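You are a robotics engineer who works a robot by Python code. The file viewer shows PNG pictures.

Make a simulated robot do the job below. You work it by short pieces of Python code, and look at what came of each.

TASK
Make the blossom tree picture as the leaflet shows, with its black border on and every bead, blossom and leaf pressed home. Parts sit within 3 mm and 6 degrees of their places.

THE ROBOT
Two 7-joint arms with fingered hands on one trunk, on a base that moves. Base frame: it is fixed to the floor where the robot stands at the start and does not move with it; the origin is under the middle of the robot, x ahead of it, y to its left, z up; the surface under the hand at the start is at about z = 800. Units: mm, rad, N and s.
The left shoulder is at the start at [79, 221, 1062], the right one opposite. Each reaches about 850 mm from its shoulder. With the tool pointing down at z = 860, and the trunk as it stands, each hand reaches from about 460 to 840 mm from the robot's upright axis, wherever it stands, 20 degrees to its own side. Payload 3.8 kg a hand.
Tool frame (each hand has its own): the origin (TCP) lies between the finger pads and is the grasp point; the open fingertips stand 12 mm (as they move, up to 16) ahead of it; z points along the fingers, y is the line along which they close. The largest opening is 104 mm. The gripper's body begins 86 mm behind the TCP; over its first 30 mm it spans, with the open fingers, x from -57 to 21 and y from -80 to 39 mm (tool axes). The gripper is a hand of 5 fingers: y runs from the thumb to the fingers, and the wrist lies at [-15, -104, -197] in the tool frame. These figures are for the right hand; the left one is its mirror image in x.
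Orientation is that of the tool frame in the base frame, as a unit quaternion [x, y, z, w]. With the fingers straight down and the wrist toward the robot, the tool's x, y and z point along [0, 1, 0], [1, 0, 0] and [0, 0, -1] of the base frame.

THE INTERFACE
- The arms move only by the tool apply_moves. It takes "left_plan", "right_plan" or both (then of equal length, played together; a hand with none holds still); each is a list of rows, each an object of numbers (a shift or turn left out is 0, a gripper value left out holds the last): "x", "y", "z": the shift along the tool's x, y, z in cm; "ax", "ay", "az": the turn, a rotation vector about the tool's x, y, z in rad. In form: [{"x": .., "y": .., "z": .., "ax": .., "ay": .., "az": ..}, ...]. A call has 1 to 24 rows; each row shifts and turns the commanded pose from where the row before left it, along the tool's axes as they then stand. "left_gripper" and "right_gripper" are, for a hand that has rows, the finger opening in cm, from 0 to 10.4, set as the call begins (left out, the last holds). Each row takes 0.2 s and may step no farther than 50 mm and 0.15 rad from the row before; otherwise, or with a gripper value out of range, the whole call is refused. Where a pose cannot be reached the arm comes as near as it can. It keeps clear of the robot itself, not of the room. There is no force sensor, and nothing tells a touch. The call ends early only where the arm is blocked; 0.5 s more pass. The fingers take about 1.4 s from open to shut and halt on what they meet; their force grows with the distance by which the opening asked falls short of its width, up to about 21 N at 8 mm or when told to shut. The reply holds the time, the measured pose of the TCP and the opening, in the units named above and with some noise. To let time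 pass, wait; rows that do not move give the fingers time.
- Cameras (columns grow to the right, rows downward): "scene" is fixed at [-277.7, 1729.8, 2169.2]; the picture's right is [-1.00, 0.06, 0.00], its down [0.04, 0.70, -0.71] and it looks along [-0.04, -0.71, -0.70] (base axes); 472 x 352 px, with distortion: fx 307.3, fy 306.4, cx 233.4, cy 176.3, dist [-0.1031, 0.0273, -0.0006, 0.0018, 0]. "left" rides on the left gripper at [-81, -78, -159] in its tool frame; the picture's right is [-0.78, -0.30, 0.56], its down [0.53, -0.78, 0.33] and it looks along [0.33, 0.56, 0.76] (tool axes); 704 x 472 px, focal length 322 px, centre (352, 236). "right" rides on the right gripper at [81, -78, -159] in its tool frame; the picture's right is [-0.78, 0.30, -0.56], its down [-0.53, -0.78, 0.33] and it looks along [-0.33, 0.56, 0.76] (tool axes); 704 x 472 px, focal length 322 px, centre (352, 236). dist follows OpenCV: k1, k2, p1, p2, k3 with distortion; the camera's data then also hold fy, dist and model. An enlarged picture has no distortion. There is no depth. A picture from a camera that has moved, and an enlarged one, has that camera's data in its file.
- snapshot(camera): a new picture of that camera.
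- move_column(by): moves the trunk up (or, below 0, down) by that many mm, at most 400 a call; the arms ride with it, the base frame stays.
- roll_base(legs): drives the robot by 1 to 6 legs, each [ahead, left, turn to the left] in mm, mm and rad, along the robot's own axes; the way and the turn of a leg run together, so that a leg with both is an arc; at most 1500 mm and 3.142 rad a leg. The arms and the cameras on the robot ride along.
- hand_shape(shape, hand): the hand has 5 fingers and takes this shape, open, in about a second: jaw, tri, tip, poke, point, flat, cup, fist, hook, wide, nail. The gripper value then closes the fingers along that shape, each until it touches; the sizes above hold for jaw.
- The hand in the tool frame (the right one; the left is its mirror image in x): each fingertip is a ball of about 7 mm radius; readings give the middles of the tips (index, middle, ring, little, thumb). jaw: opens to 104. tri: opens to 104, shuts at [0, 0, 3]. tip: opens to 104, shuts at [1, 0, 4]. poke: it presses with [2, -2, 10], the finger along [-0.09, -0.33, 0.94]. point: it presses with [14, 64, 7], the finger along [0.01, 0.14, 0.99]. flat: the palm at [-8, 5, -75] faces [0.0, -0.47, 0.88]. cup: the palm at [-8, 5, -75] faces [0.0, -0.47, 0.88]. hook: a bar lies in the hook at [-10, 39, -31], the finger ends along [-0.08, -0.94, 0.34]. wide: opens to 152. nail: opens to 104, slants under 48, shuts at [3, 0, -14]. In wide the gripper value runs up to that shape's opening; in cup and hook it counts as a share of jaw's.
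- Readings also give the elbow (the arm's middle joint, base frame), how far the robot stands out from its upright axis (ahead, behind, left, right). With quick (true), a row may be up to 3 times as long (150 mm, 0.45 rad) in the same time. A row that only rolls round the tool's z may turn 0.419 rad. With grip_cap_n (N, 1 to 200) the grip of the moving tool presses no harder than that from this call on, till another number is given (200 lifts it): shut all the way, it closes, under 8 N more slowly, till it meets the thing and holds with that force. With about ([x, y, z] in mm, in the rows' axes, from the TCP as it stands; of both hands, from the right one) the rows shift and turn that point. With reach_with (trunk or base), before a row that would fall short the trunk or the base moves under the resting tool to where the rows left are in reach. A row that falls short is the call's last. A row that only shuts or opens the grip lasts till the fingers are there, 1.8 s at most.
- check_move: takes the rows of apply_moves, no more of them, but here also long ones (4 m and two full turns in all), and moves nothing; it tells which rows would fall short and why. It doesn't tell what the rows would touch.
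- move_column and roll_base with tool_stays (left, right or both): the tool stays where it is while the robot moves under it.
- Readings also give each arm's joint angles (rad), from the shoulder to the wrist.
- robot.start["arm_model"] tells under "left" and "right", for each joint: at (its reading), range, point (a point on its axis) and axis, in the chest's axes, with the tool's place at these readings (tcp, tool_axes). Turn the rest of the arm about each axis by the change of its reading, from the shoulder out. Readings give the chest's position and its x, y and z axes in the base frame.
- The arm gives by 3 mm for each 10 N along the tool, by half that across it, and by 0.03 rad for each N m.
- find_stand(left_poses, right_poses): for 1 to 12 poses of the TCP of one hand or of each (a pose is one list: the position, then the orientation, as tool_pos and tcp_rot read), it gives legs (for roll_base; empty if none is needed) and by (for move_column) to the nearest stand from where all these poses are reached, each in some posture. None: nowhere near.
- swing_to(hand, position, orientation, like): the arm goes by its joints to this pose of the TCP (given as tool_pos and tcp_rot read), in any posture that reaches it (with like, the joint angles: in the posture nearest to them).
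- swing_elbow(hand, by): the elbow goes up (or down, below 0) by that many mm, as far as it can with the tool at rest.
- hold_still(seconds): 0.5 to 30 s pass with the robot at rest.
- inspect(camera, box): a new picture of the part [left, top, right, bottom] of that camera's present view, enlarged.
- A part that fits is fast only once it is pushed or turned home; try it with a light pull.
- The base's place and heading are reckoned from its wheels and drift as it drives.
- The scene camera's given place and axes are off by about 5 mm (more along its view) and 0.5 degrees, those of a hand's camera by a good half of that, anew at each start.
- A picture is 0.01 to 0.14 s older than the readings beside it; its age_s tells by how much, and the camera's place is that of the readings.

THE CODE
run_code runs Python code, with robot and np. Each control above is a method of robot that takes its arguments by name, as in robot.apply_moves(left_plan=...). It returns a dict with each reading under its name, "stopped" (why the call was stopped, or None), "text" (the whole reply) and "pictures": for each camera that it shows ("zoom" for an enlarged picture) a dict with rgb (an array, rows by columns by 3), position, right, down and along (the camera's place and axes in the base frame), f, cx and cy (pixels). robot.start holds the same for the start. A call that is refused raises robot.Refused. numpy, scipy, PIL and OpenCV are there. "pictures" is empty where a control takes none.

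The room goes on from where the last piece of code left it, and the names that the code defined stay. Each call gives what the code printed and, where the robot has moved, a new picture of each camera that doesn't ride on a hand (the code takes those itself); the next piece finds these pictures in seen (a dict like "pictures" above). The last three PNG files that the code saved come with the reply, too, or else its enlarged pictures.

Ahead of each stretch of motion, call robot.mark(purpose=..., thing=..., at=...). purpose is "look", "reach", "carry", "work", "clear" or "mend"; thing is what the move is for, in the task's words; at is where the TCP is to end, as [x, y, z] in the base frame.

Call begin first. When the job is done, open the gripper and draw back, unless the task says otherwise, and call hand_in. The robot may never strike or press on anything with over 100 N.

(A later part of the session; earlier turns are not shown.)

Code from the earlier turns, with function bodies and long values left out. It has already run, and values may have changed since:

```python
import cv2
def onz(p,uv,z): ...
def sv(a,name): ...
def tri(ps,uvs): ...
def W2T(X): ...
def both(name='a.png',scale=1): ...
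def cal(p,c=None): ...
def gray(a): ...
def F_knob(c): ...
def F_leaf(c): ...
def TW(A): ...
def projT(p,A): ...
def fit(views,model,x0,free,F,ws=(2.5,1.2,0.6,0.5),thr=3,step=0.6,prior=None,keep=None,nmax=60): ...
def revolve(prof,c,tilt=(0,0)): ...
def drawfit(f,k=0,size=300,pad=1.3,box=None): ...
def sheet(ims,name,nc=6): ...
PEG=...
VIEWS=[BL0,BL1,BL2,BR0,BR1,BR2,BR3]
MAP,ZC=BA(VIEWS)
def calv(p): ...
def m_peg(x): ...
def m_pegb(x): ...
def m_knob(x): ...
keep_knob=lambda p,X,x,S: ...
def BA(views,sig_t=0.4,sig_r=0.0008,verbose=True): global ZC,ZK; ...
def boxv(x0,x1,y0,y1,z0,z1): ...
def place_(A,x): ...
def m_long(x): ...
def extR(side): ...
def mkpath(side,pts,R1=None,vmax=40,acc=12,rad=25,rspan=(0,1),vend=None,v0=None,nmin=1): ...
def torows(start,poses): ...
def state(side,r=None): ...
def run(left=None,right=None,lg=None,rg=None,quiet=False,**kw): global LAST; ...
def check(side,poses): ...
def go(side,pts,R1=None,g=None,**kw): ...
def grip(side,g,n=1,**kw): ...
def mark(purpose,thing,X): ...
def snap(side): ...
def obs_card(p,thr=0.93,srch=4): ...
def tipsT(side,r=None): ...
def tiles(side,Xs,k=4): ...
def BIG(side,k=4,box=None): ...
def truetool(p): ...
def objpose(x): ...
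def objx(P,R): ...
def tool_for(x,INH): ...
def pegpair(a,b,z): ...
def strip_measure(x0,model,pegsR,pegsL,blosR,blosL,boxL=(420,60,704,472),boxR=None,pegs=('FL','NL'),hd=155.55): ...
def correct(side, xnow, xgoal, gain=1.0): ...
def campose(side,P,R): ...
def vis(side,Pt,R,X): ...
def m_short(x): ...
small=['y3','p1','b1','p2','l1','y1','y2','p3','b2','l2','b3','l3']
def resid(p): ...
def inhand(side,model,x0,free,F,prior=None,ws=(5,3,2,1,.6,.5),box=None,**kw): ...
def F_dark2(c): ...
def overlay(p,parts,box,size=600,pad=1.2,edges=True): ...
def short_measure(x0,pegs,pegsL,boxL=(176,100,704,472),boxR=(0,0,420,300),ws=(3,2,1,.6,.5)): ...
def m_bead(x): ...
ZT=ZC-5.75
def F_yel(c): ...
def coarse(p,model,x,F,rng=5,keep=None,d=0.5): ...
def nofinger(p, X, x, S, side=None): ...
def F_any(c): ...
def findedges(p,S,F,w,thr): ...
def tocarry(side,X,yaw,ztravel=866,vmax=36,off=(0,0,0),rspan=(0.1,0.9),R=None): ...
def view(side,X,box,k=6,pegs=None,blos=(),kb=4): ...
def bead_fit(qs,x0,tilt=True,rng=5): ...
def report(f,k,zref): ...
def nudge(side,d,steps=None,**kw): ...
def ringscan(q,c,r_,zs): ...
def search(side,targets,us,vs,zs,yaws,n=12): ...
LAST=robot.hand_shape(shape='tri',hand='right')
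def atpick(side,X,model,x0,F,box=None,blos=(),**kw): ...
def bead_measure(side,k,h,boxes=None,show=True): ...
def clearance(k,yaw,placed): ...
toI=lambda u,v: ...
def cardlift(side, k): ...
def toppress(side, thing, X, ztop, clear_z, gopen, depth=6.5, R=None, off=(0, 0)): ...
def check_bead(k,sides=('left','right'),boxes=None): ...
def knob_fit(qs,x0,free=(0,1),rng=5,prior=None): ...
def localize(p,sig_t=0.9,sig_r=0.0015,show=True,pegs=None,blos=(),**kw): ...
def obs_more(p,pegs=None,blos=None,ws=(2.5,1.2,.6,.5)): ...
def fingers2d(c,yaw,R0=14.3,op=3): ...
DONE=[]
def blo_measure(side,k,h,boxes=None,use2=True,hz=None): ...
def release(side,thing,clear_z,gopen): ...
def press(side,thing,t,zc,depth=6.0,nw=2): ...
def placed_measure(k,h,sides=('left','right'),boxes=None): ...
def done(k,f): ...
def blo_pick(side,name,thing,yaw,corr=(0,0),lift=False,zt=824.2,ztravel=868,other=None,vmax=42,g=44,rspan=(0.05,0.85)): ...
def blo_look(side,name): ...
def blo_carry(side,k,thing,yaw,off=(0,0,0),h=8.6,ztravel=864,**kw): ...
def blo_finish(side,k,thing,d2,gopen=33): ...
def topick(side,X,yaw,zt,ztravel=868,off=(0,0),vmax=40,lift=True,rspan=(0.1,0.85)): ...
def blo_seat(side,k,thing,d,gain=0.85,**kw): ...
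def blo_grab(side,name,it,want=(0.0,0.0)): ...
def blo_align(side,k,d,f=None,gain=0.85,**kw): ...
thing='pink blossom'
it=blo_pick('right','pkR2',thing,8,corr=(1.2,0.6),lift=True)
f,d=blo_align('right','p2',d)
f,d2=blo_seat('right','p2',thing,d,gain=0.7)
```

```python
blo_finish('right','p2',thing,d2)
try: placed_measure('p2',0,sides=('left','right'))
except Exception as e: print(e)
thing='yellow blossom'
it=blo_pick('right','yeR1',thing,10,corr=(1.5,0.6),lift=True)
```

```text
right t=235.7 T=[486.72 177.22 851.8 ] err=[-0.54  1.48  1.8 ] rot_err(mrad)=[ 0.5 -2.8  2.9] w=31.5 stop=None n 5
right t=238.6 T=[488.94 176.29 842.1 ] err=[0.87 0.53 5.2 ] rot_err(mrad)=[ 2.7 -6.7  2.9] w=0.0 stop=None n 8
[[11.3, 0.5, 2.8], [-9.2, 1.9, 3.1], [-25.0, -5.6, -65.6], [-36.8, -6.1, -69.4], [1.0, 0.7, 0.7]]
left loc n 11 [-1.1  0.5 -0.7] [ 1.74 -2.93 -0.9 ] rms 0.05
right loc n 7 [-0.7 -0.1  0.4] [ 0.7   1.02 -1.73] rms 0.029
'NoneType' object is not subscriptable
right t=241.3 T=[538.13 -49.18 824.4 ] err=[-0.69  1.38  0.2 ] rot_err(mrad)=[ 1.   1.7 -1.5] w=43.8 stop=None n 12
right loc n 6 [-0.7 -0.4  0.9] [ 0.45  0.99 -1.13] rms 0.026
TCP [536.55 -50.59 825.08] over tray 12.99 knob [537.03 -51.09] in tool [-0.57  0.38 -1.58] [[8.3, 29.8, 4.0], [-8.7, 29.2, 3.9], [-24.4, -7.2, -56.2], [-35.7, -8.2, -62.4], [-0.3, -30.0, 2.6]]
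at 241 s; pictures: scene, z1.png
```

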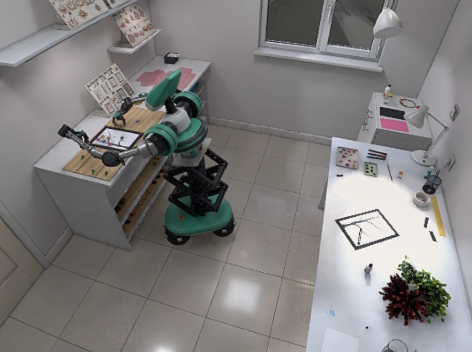

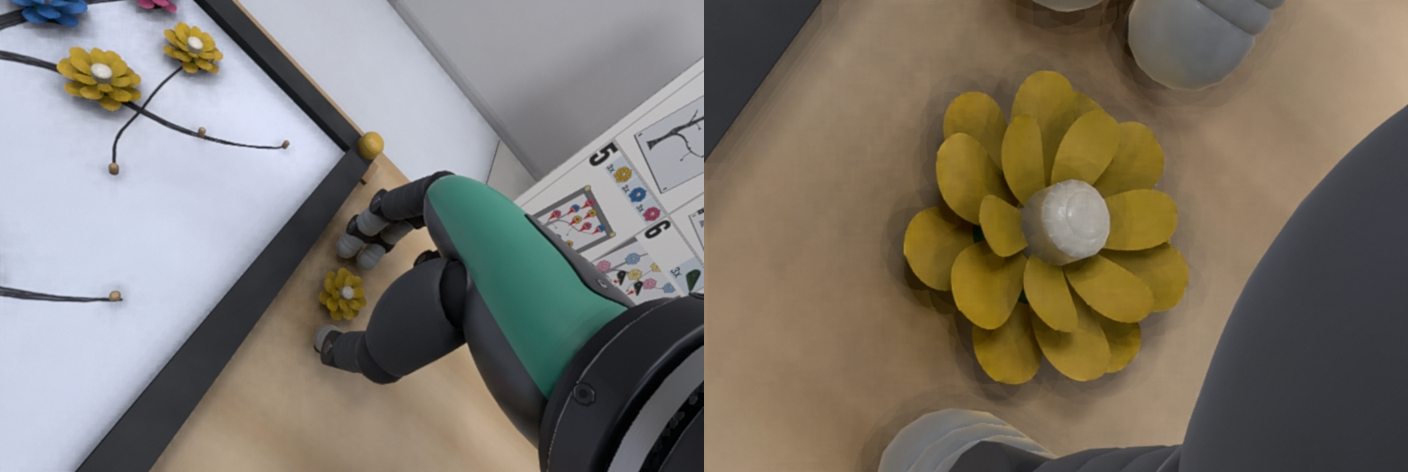

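```python
blo_grab('right','yeR1',it)
f,d=blo_carry('right','y3',thing,12,off=(1.0,0.6,0));print(d)
```

```text
right t=242.6 T=[538.52 -50.   824.4 ] err=[-0.31  0.56  1.82] rot_err(mrad)=[ 1.   1.7 -1.5] w=23.8 stop=None n 4
held [ 0.03 -0.04 -2.96] [[8.0, 17.9, 3.9], [-8.5, 17.6, 3.6], [-25.5, -7.4, -59.0], [-36.0, -8.1, -66.0], [0.1, -20.9, 3.4]]
right t=244.9 T=[466.47  37.62 837.1 ] err=[-0.79 -0.53 -0.74] rot_err(mrad)=[-2.  -3.5  0.5] w=21.6 stop=None n 10
right loc n 17 [-0.3  0.7  1.2] [ 0.87  0.4  -1.36] rms 0.05
left loc n 18 [-0.1 -0.2  0.3] [ 0.74 -2.8  -1.49] rms 0.083
y3 own camera: part-peg [-0.45  0.23] bottom 8.85 rms 0.036 [32]
y3 both: part-peg [ 0.16 -0.18] bottom 7.78 rms 0.054 [32, 44] miss [0.05 0.05] in tool [-0.13  0.13 -2.09]
TCP [466.12  37.46 838.09]
[ 0.16133877 -0.17874976  7.77982358]
at 245 s; pictures: scene, z2.png, z1.png
```

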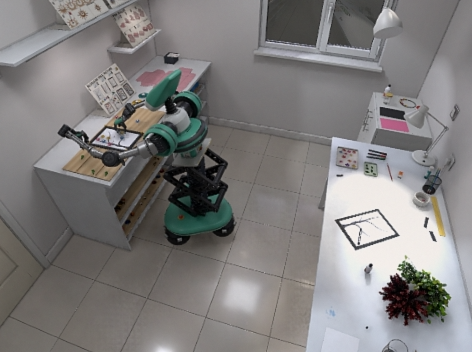

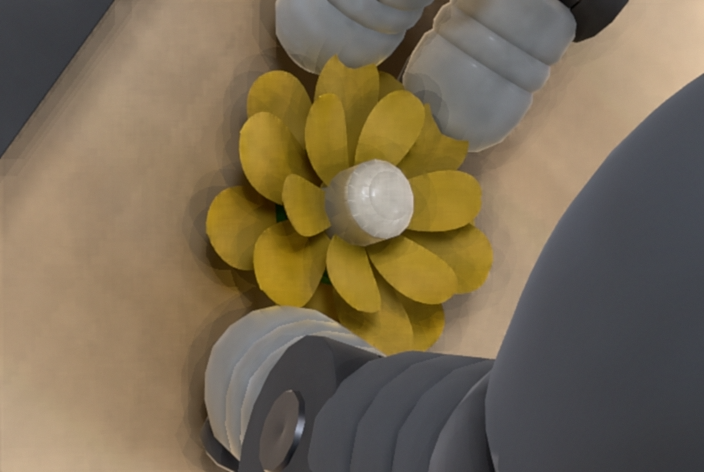

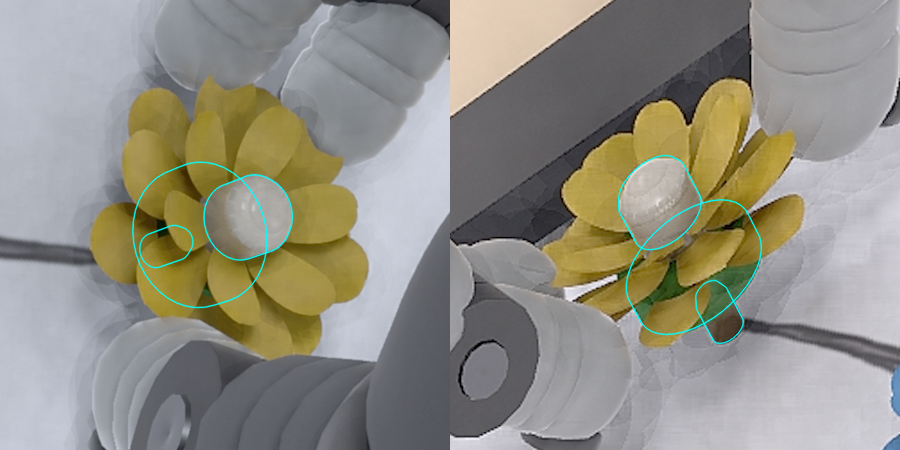

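```python
f,d2=blo_seat('right','y3',thing,d,gain=0.7);print(d2)
```

```text
right t=246.0 T=[468.13  38.93 830.9 ] err=[ 0.99  0.66 -0.76] rot_err(mrad)=[-1.  -1.7  0.5] w=21.6 stop=None n 4
right loc n 17 [-0.6  0.3  0.7] [ 1.62  0.99 -0.15] rms 0.048
left loc n 18 [-0.3 -0.2  0.3] [ 0.72 -2.84 -1.47] rms 0.089
y3 own camera: part-peg [-0.81  0.86] bottom 2.85 rms 0.03 [32]
y3 both: part-peg [-0.25  0.49] bottom 1.85 rms 0.058 [32, 45] miss [0.06 0.06] in tool [-0.18  0.11 -2.16]
TCP [465.73  38.19 832.09]
[-0.24600339  0.49295647  1.8520896 ]
at 246 s; pictures: scene, z1.png
```

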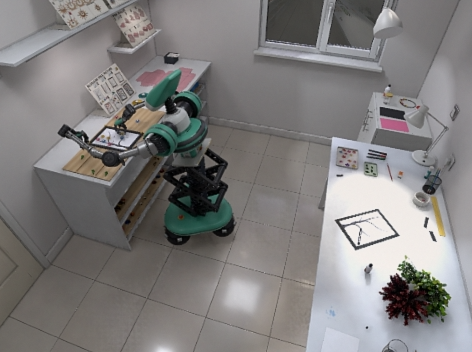

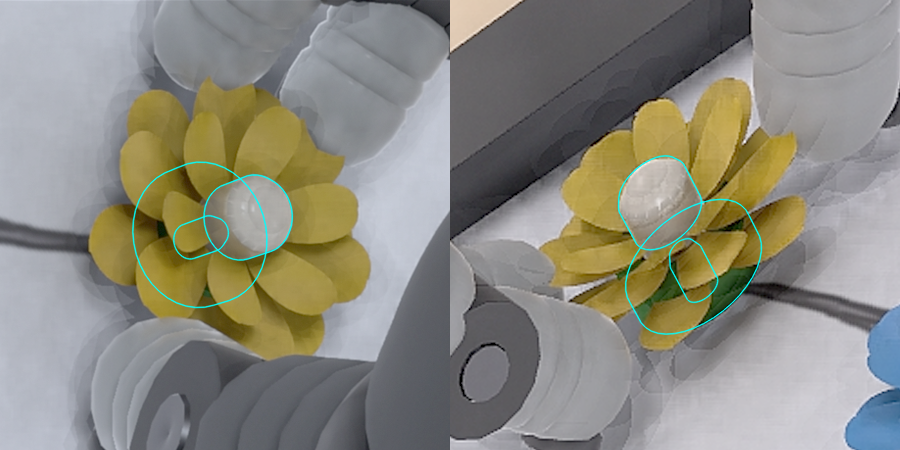

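```python
blo_finish('right','y3',thing,d2)
a,b=both()
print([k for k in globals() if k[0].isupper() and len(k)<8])
```

```text
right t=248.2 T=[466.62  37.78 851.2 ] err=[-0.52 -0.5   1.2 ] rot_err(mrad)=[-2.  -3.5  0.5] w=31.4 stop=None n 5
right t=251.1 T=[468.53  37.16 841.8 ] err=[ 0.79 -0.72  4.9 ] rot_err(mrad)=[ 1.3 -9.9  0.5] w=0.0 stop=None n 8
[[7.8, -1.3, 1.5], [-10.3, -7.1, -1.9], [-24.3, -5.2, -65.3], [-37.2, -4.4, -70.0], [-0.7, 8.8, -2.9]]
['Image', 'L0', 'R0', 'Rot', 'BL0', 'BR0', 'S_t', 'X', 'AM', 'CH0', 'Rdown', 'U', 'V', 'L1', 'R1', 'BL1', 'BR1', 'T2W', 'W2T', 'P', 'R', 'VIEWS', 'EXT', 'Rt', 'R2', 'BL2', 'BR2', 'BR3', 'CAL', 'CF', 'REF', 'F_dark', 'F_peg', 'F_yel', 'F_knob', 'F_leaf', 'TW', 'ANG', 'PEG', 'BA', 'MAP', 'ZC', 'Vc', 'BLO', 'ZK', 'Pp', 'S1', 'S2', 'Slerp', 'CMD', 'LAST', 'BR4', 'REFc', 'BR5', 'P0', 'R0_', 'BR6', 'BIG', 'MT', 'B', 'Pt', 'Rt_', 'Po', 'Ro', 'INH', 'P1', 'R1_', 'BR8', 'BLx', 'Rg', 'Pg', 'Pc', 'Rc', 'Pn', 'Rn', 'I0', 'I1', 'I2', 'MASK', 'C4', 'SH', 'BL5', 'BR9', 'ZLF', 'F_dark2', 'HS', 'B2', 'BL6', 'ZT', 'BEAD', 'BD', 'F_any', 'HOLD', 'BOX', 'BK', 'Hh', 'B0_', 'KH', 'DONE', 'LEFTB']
at 251 s; pictures: scene, a.png
```

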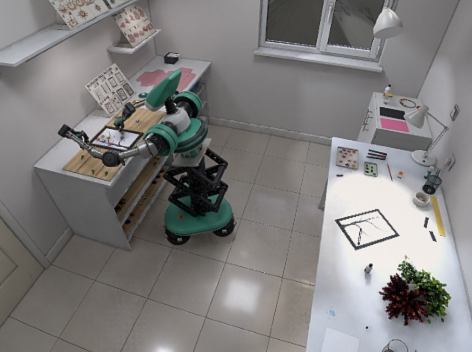

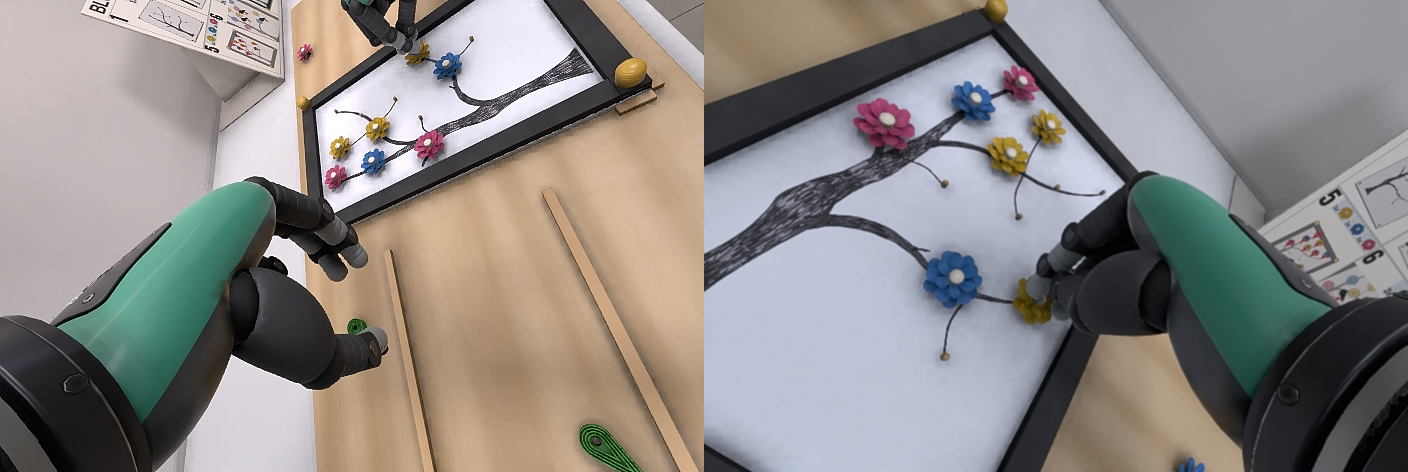

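```python
X=[*PEG['y3'][:2],ZC+14]
zl=tiles('left',[X],6)[0];zr=tiles('right',[X],4)[0]
sv(np.hstack([zl['rgb'],zr['rgb']]),'z1.png')
al=cal(snap('left'));ar=cal(snap('right'))
for px in [(284,77),(285,0),(80,12)]: print([W2T(onz(al,np.array(px,float),z)).round() for z in (800,812,830)])
print([W2T(onz(ar,np.array((560,222.),float),z)).round() for z in (800,812,830)])
X3,m=tri([al,ar],[np.array((284,77.)),np.array((560,222.))]);print(W2T(X3),m)
```

```text
[array([ 711., -167.,  800.]), array([ 700., -143.,  812.]), array([ 683., -108.,  830.])]
[array([ 699., -431.,  800.]), array([ 688., -397.,  812.]), array([ 672., -346.,  830.])]
[array([ 5074., -5783.,   800.]), array([ 4884., -5530.,   812.]), array([ 4600., -5151.,   830.])]
[array([ 871., -238.,  800.]), array([ 841., -218.,  812.]), array([ 796., -188.,  830.])]
[675.29537202 -97.1354063  859.3580279 ] [np.float64(21.10327468838383), np.float64(21.103274688383983)]
at 251 s; pictures: z1.png
```

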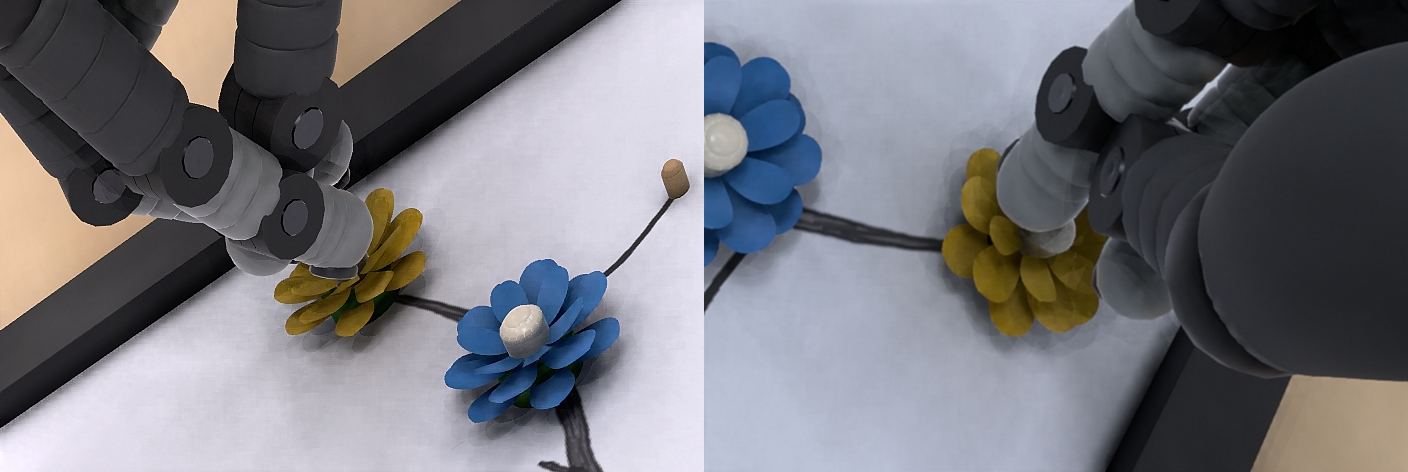

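```python
thing='pink blossom'
it=blo_pick('right','pkR1',thing,32,corr=(1.6,0.6),lift=True,rspan=(0.05,0.75))
```

```text
right t=254.0 T=[ 639.54 -150.49  823.4 ] err=[-0.88 -1.84 -0.8 ] rot_err(mrad)=[0.7 1.9 1.3] w=42.7 stop=None n 12
right loc n 1 [ 0.2 -0.6 -0.2] [-0.87 -0.03 -0.64] rms 0.004
TCP [ 638.46 -149.24  824.66] over tray 12.58 knob [ 638.91 -149.32] in tool [-0.31  0.34 -1.99] [[8.2, 29.7, 4.6], [-8.3, 29.4, 3.6], [-24.7, -6.8, -55.0], [-35.9, -7.9, -62.2], [0.6, -30.4, 3.1]]
at 254 s; pictures: scene, z1.png
```

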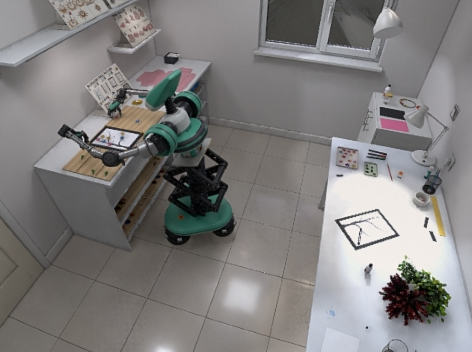

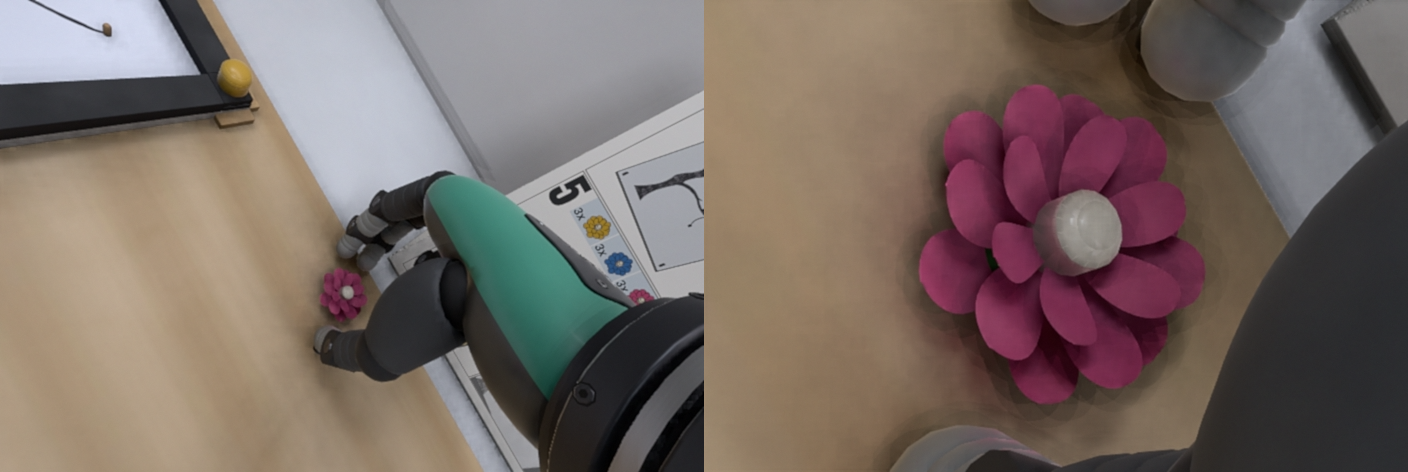

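```python
blo_grab('right','pkR1',it)
f,d=blo_carry('right','p3',thing,2,off=(1.0,0.3,0.3));print(d)
```

```text
right t=255.2 T=[ 640.04 -150.42  823.5 ] err=[-0.37 -1.77  0.51] rot_err(mrad)=[0.7 1.9 1.3] w=19.5 stop=None n 4
held [ 0.19  0.51 -2.44] [[8.7, 17.7, 5.1], [-6.8, 18.2, 3.9], [-25.3, -6.9, -59.3], [-36.1, -8.1, -65.2], [0.6, -21.5, 3.3]]
Traceback (most recent call last):
  File "code146", line 2, in <module>
    blo_grab('right','pkR1',it)
    ~~~~~~~~^^^^^^^^^^^^^^^^^^^
  File "code129", line 11, in blo_grab
    assert 20<LAST[side+'_width']<29
           ^^^^^^^^^^^^^^^^^^^^^^^^^
AssertionError
at 255 s; pictures: scene, z2.png
```

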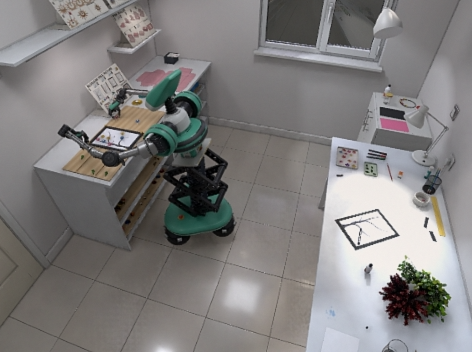

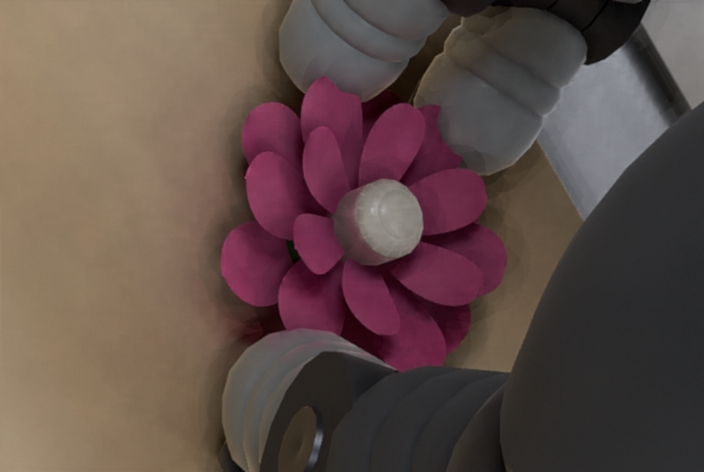

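```python
f,d=blo_carry('right','p3',thing,2,off=(1.0,0.3,0.3));print(d)
```

```text
right t=258.2 T=[555.51  70.5  839.8 ] err=[-1.13 -0.66  1.13] rot_err(mrad)=[ 0.5 -2.8  2.9] w=19.5 stop=None n 13
right loc n 11 [0.7 2.  0.2] [-0.26  0.42 -0.83] rms 0.05
left loc n 16 [-0.1 -0.8 -1.8] [ 1.48 -2.74 -0.57] rms 0.064
p3 own camera: part-peg [-1.04  0.4 ] bottom 9.85 rms 0.029 [31]
p3 both: part-peg [-1.    0.37] bottom 9.79 rms 0.039 [31, 38] miss [0.01 0.01] in tool [ 0.69 -0.2  -2.58]
TCP [555.28  70.75 839.62]
[-1.00016091  0.36708933  9.7912587 ]
at 258 s; pictures: scene, z1.png
```

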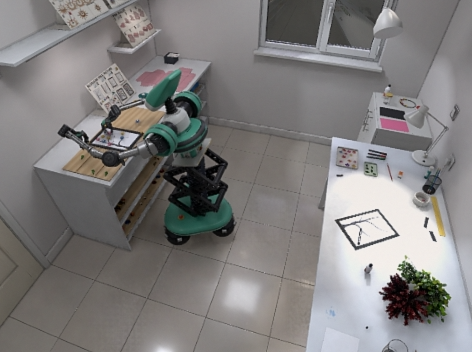

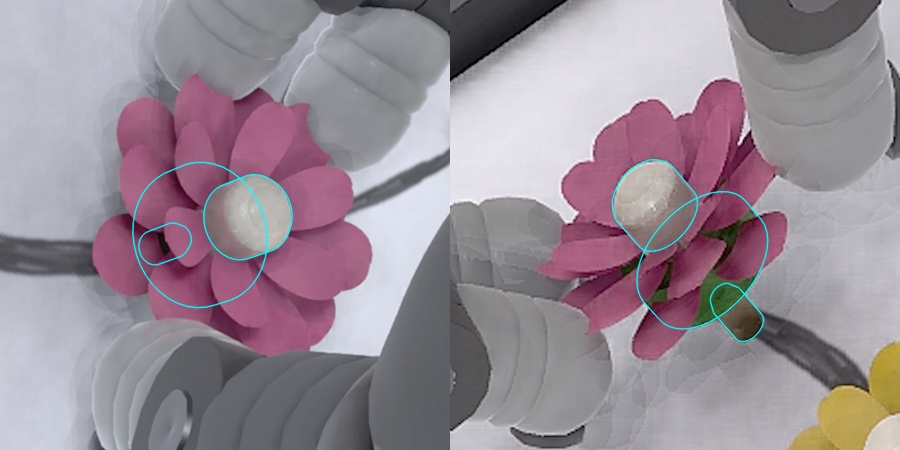

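```python
f,d2=blo_seat('right','p3',thing,d,gain=0.9);print(d2)
```

```text
right t=259.4 T=[558.54  71.22 831.9 ] err=[1.   0.39 1.43] rot_err(mrad)=[ 0.5 -2.8  2.9] w=19.4 stop=None n 5
right loc n 11 [0.4 0.9 0.2] [ 1.11  1.67 -0.89] rms 0.048
left loc n 17 [ 0.2 -1.  -2. ] [ 1.61 -2.73 -0.58] rms 0.088
p3 own camera: part-peg [-0.04  0.22] bottom 1.72 rms 0.04 [31]
p3 both: part-peg [0.04 0.15] bottom 1.61 rms 0.039 [31, 36] miss [0.01 0.01] in tool [ 0.38 -0.23 -2.53]
TCP [556.34  70.84 831.48]
[0.03949494 0.1515223  1.61217671]
at 259 s; pictures: scene, z1.png
```

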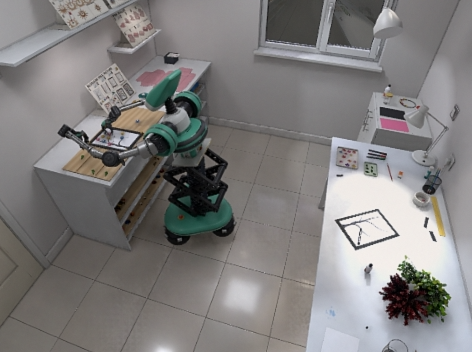

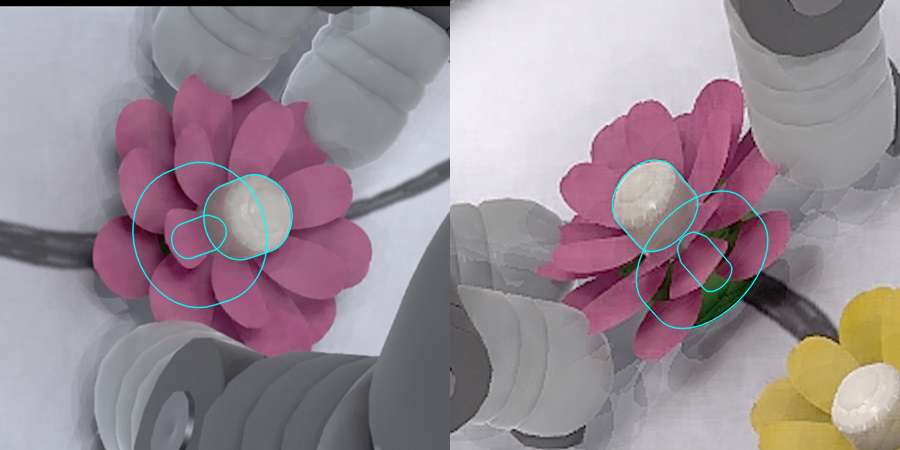

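```python
blo_finish('right','p3',thing,d2)
thing='blue blossom'
it=blo_pick('right','blR',thing,20,corr=(1.5,0.5),lift=True)
```

```text
right t=261.9 T=[557.46  71.59 849.1 ] err=[-0.08  0.76 -0.9 ] rot_err(mrad)=[ 0.5 -2.8  2.9] w=32.4 stop=None n 5
right t=265.0 T=[558.78  69.3  843.7 ] err=[ 0.37 -1.6   6.8 ] rot_err(mrad)=[ 3.2 -9.5  1.3] w=0.1 stop=None n 8
[[10.0, 1.7, 4.6], [-7.8, 0.6, 2.8], [-25.2, -4.4, -65.4], [-37.3, -6.5, -69.7], [1.5, -1.8, 2.2]]
right t=267.9 T=[ 444.85 -143.8   823.4 ] err=[-0.38 -0.82 -0.8 ] rot_err(mrad)=[-0.9 -1.8 -0.5] w=41.8 stop=None n 12
right loc n 3 [-0.4  0.7 -0.4] [0.5  0.17 1.  ] rms 0.027
TCP [ 444.47 -143.52  823.52] over tray 11.43 knob [ 443.14 -143.35] in tool [ 0.61 -1.19 -3.14] [[8.0, 28.4, 4.2], [-8.7, 30.4, 3.4], [-24.9, -6.8, -55.0], [-36.1, -8.1, -61.3], [0.5, -30.3, 2.0]]
at 268 s; pictures: scene, z1.png
```

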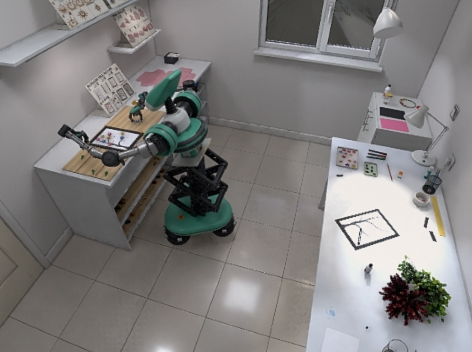

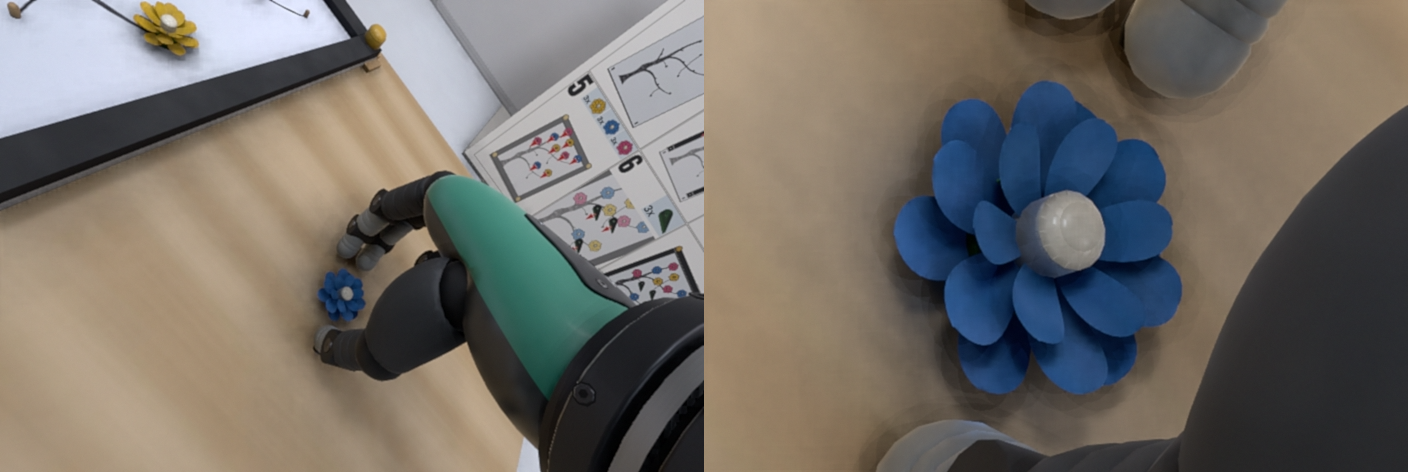

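```python
try: blo_grab('right','blR',it)
except AssertionError: print('width',LAST['right_width'])
tp=np.array(LAST['right_fingertips']);assert 35<(tp[0,1]+tp[1,1])/2-tp[4,1]<43
f,d=blo_carry('right','b2',thing,33,off=(1.3,0.4,0.0));print(d)
```

```text
right t=269.3 T=[ 443.75 -143.66  822.7 ] err=[-0.56 -0.79 -1.5 ] rot_err(mrad)=[-0.9 -1.8 -0.5] w=21.4 stop=None n 4
held [-0.02 -0.36 -2.97] [[9.3, 16.8, 3.8], [-9.4, 18.2, 3.6], [-25.4, -6.8, -61.7], [-36.1, -6.5, -65.4], [-0.4, -19.1, 2.9]]
right t=272.2 T=[595.44  37.18 836.3 ] err=[ 0.88  0.5  -1.53] rot_err(mrad)=[-0.7 -1.9 -1.8] w=18.7 stop=None n 13
right loc n 8 [0.2 0.1 2.5] [-0.83  1.38 -0.96] rms 0.069
left loc n 17 [ 0.1 -0.9 -1.5] [ 1.53 -3.13 -0.49] rms 0.063
b2 own camera: part-peg [0.59 0.93] bottom 7.95 rms 0.046 [32]
b2 both: part-peg [0.65 0.93] bottom 8.12 rms 0.062 [33, 37] miss [0.14 0.14] in tool [ 0.39 -0.44 -3.34]
TCP [594.12  36.86 837.18]
[0.64626757 0.93182493 8.11528194]
at 272 s; pictures: scene, z2.png, z1.png
```

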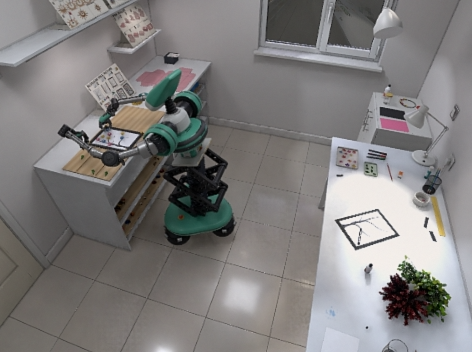

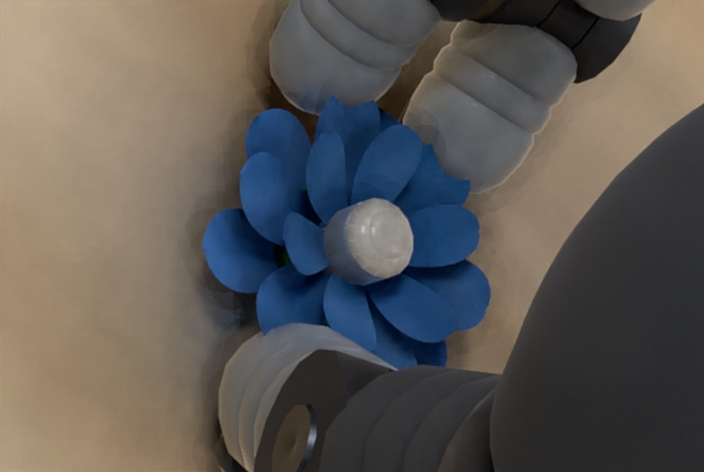

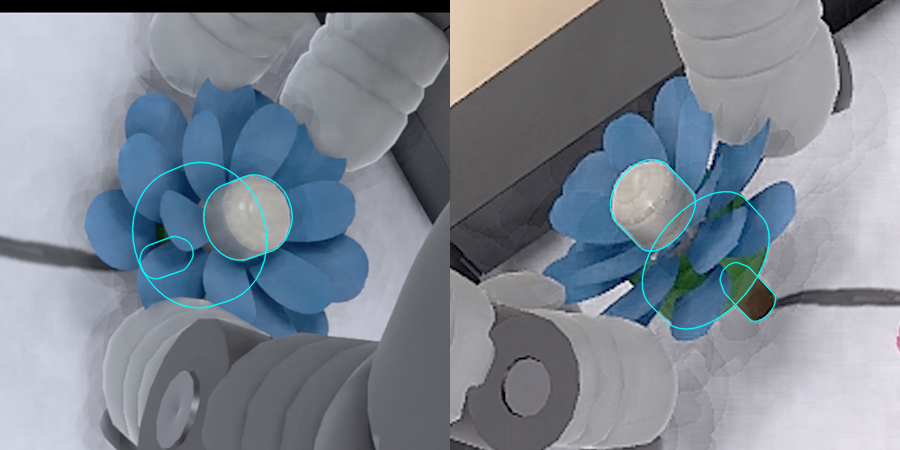

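```python
f,d2=blo_seat('right','b2',thing,d,gain=0.8);print(d2)
```

```text
right t=273.7 T=[593.58  36.12 832.1 ] err=[-0.46  0.18  0.78] rot_err(mrad)=[ 1.2 -2.5 -1.8] w=18.7 stop=None n 5
right loc n 8 [0.7 0.1 1.2] [-0.97 -0.07  0.26] rms 0.058
left loc n 18 [ 0.2 -0.9 -1.9] [ 1.58 -2.73 -0.48] rms 0.083
b2 own camera: part-peg [-0.41  0.13] bottom 2.07 rms 0.038 [33]
b2 both: part-peg [-0.2   0.08] bottom 1.87 rms 0.057 [33, 37] miss [0.06 0.06] in tool [ 0.28 -0.25 -2.97]
TCP [593.06  36.01 831.31]
[-0.19541681  0.08298054  1.87017264]
at 274 s; pictures: scene, z1.png
```

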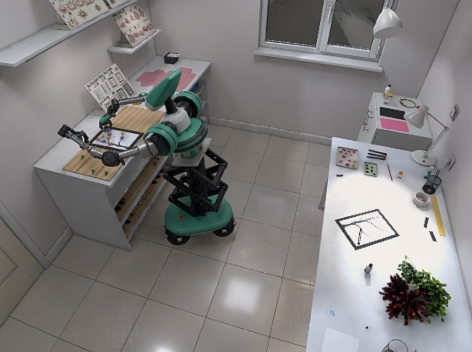

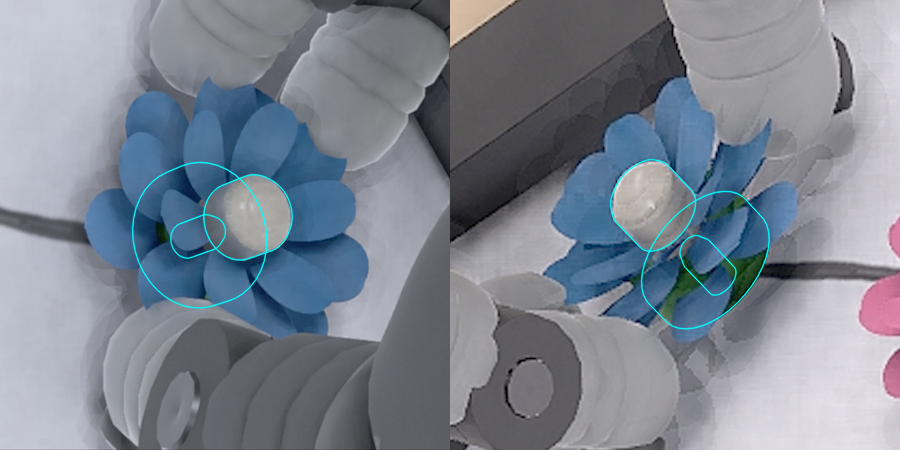

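```python
blo_finish('right','b2',thing,d2)
BLf=BIG('left',4,(176,0,704,472));localize(BLf,pegs=[j for j in small if j not in DONE],blos=['@'+j for j in DONE if j!='b2'])
zs=tiles('left',[[440,445,ZT+5],[606,340,ZT+5]],6)
for z in zs: z['dv']=BLf['dv']
sv(np.hstack([z['rgb'] for z in zs]),'z1.png')
both('a.png')
print(len(VIEWS),[ (type(v),list(v.keys()) if isinstance(v,dict) else None) for v in (VIEWS[:2] if isinstance(VIEWS,list) else list(VIEWS.values())[:2])])
```

```text
right t=275.8 T=[594.1   34.92 850.7 ] err=[ 0.05 -1.02  0.7 ] rot_err(mrad)=[-1.3 -3.8 -1.8] w=30.5 stop=None n 5
right t=278.9 T=[594.2   37.07 843.3 ] err=[-0.08  1.21  6.4 ] rot_err(mrad)=[  8.7 -11.5  -3.4] w=0.2 stop=None n 8
[[2.4, 3.8, 4.4], [-10.0, 0.3, 2.5], [-25.2, -5.5, -65.3], [-37.2, -6.3, -69.8], [-2.0, -3.6, 1.7]]
left loc n 19 [ 1.2 -1.5 -0.9] [ 1.8  -2.79 -0.62] rms 0.083
18 [(<class 'dict'>, ['position', 'right', 'down', 'along', 'f', 'cx', 'cy', 'age_s', 'rgb', 'side', 'obs', 'dv']), (<class 'dict'>, ['position', 'right', 'down', 'along', 'f', 'cx', 'cy', 'age_s', 'rgb', 'side', 'obs', 'dv'])]
at 279 s; pictures: scene, z1.png, a.png
```

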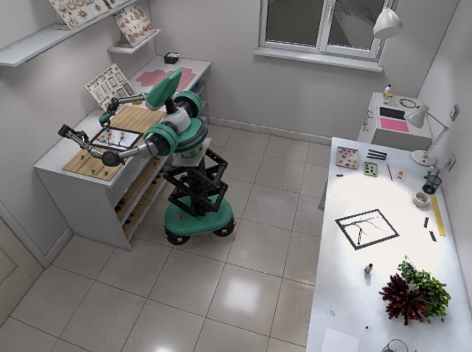

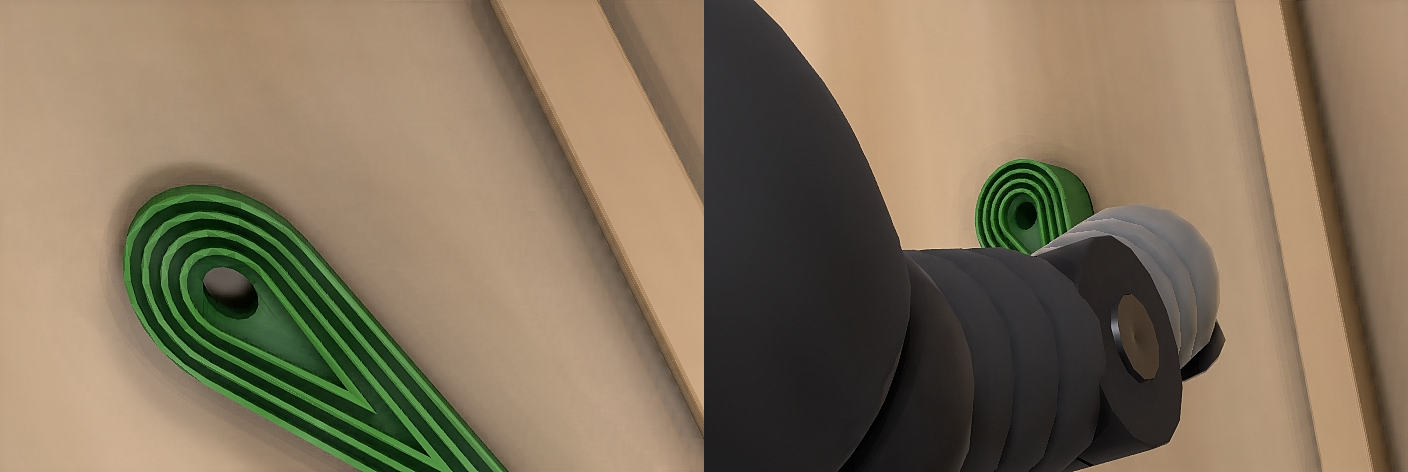

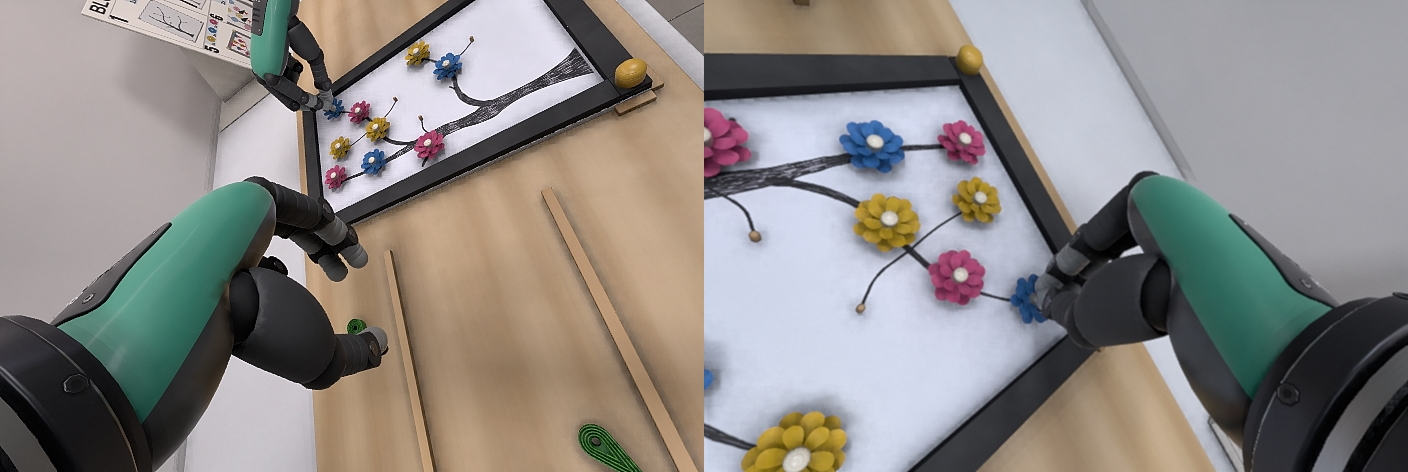

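```python
def m_leaf(x):
    # u,v (hole), z bottom, heading(rad), r, L, H, rt
    u,v,z,a,r,L,H,rt=x[:8]
    an=np.linspace(0,2*np.pi,48,endpoint=False)
    P2=np.vstack([np.c_[r*np.cos(an),r*np.sin(an)],np.c_[L-rt+rt*np.cos(an[::4]),rt*np.sin(an[::4])]])
    c,s=np.cos(a),np.sin(a);Q=P2@np.array([[c,s],[-s,c]])+[u,v]
    return [np.vstack([np.c_[Q,np.full(len(Q),z)],np.c_[Q,np.full(len(Q),z+H)]])]
LEAF={'A':[608,333,ZT,np.radians(109),10,33,8,0.5],'B':[445,437,ZT,np.radians(125),10,33,8,.5],'C':[350,427,ZT,np.radians(109),10,33,8,.5]}
allv=[(i,v) for i,v in enumerate(VIEWS)]+[(n,globals()[n]) for n in ['BL5','BL6','BLx','BLf','BR8','BR9','BK','B0_','B2'] if isinstance(globals().get(n),dict) and 'rgb' in globals()[n]]
ims=[];seenby={}
for k,x in LEAF.items():
    seenby[k]=[]
    for i,v in allv:
        q=calv(v);P_=m_leaf(x)[0]
        if ((TW(P_)-q['position'])@q['along']).min()<30: continue
        uv=projT(q,P_);H_,W_=q['rgb'].shape[:2]
        if uv[:,0].min()<0 or uv[:,1].min()<0 or uv[:,0].max()>W_ or uv[:,1].max()>H_: continue
        im=overlay(q,m_leaf(x),P_,260,1.4);cv2.putText(im,f'{k} {i} {v["side"]}',(4,16),0,.5,(255,255,255),1)
        if q['rgb'][int(uv[:,1].mean()),int(uv[:,0].mean())].sum()==0: continue
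        ims.append(im);seenby[k].append(i)
print(seenby);sheet(ims,'z1.png',6)
```

```text
{'A': [0, 1, 2, 3, 6, 7, 8, 9, 10, 11, 12, 14, 'BL6', 'BLf', 'BR8', 'B0_'], 'B': [0, 1, 2, 11, 12, 14, 'BL6', 'BR8'], 'C': [0]}
at 279 s; pictures: z1.png
```

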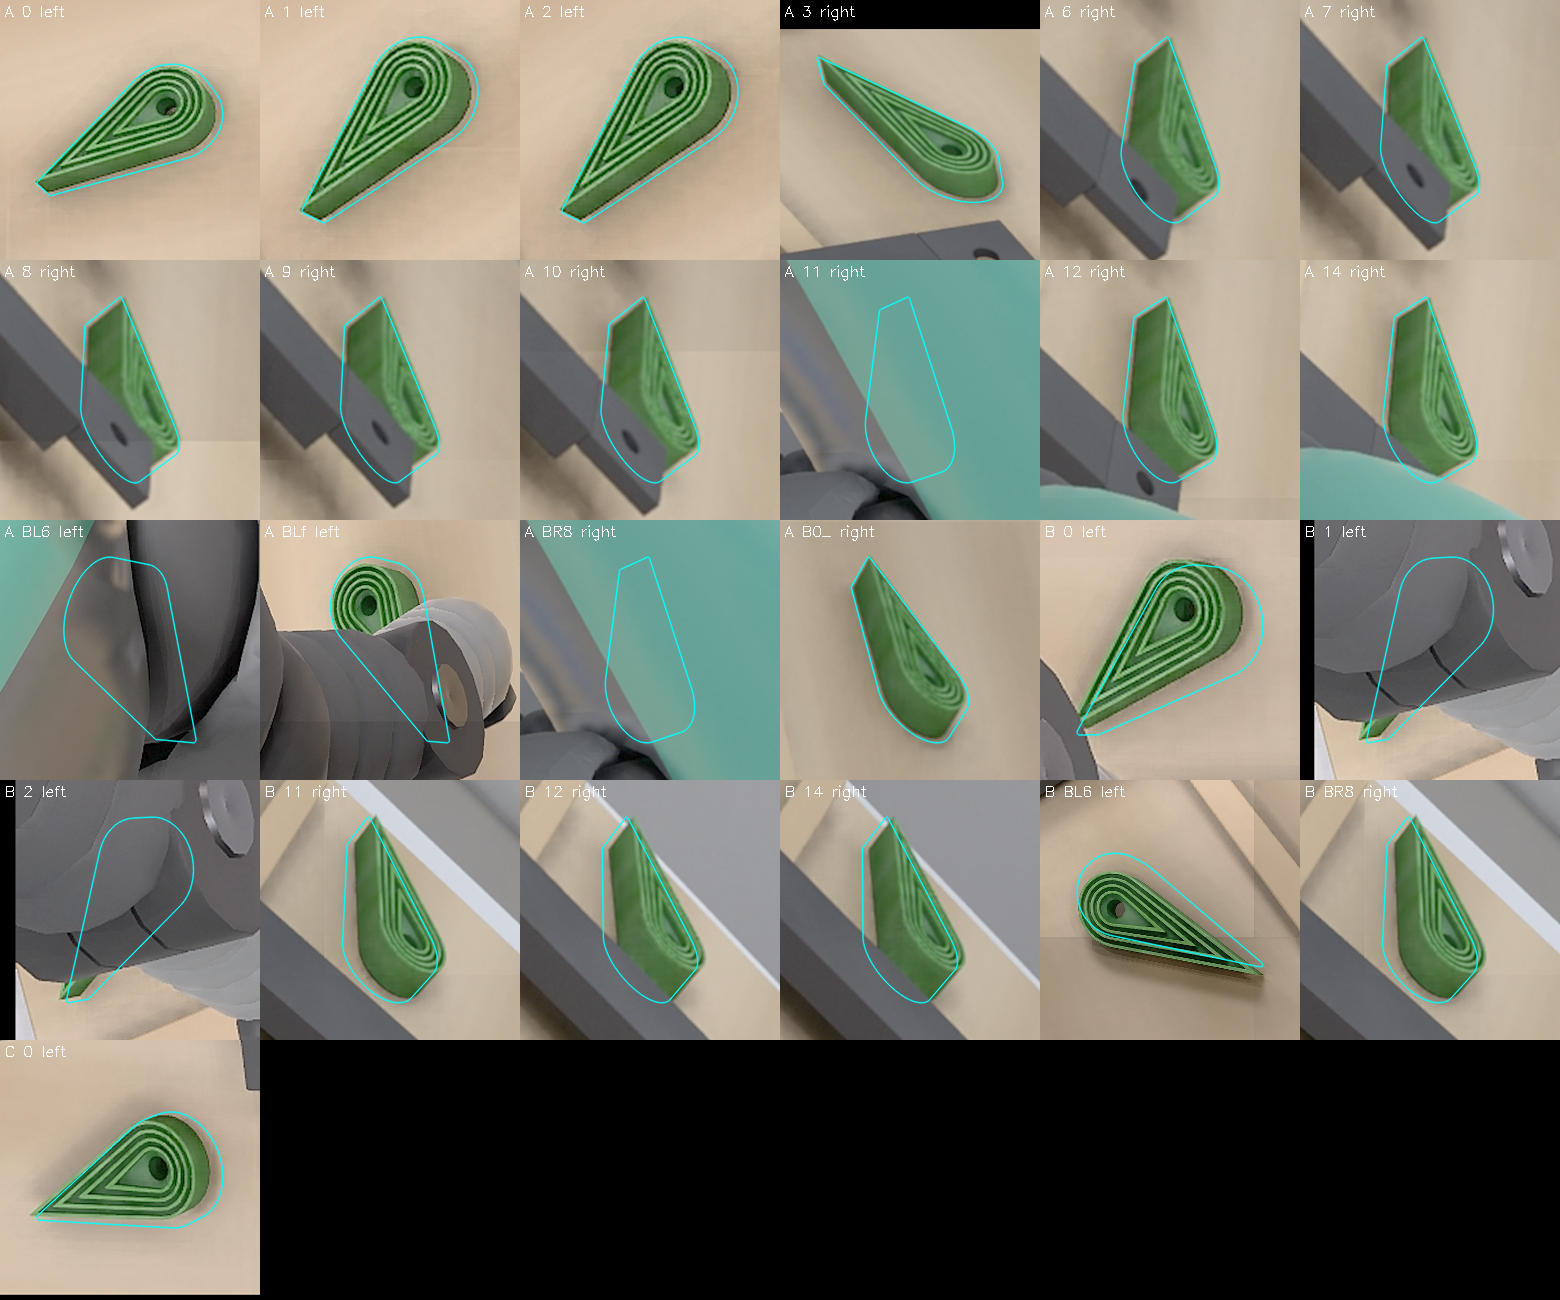

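```python
av=dict(allv)
use={'A':[0,1,3,'B0_'],'B':[0,11,'BL6'],'C':[0]}
LEAF['B'][0]+=2;LEAF['B'][1]+=1
ims=[]
x=LEAF['A'];x[4]=9
f=fit([calv(av[i]) for i in use['A']],m_leaf,x,[0,1,3,4,5,6],F_leaf,ws=(2.5,1.5,.8,.6,.5),thr=3)
print('A',f['x'].round(2),np.degrees(f['x'][3]),f['rms'],f['n']);LEAF['A']=f['x'];ims+=[drawfit(f,k,330) for k in range(4)]
for k in 'BC':
    x=np.array(LEAF[k],float);x[4:]=LEAF['A'][4:]
    f=fit([calv(av[i]) for i in use[k]],m_leaf,x,[0,1,3],F_leaf,ws=(4,2.5,1.5,.8,.6,.5),thr=3)
    print(k,f['x'].round(2),np.degrees(f['x'][3]),f['rms'],f['n']);LEAF[k]=f['x'];ims+=[drawfit(f,j,330) for j in range(len(use[k]))]
sheet(ims,'z1.png',4)
```

```text
A [6.0855e+02 3.3352e+02 8.1208e+02 1.8900e+00 8.8200e+00 3.2530e+01
 7.6800e+00 5.0000e-01] 108.43702481348082 0.07946273890635486 [150, 141, 187, 154]
B [4.4715e+02 4.3984e+02 8.1208e+02 2.2200e+00 8.8200e+00 3.2530e+01
 7.6800e+00 5.0000e-01] 127.21815515494514 0.10572201945669064 [140, 136, 155]
C [3.5037e+02 4.2879e+02 8.1208e+02 1.8900e+00 8.8200e+00 3.2530e+01
 7.6800e+00 5.0000e-01] 108.36899650926259 0.11130902806024719 [145]
at 279 s; pictures: z1.png
```

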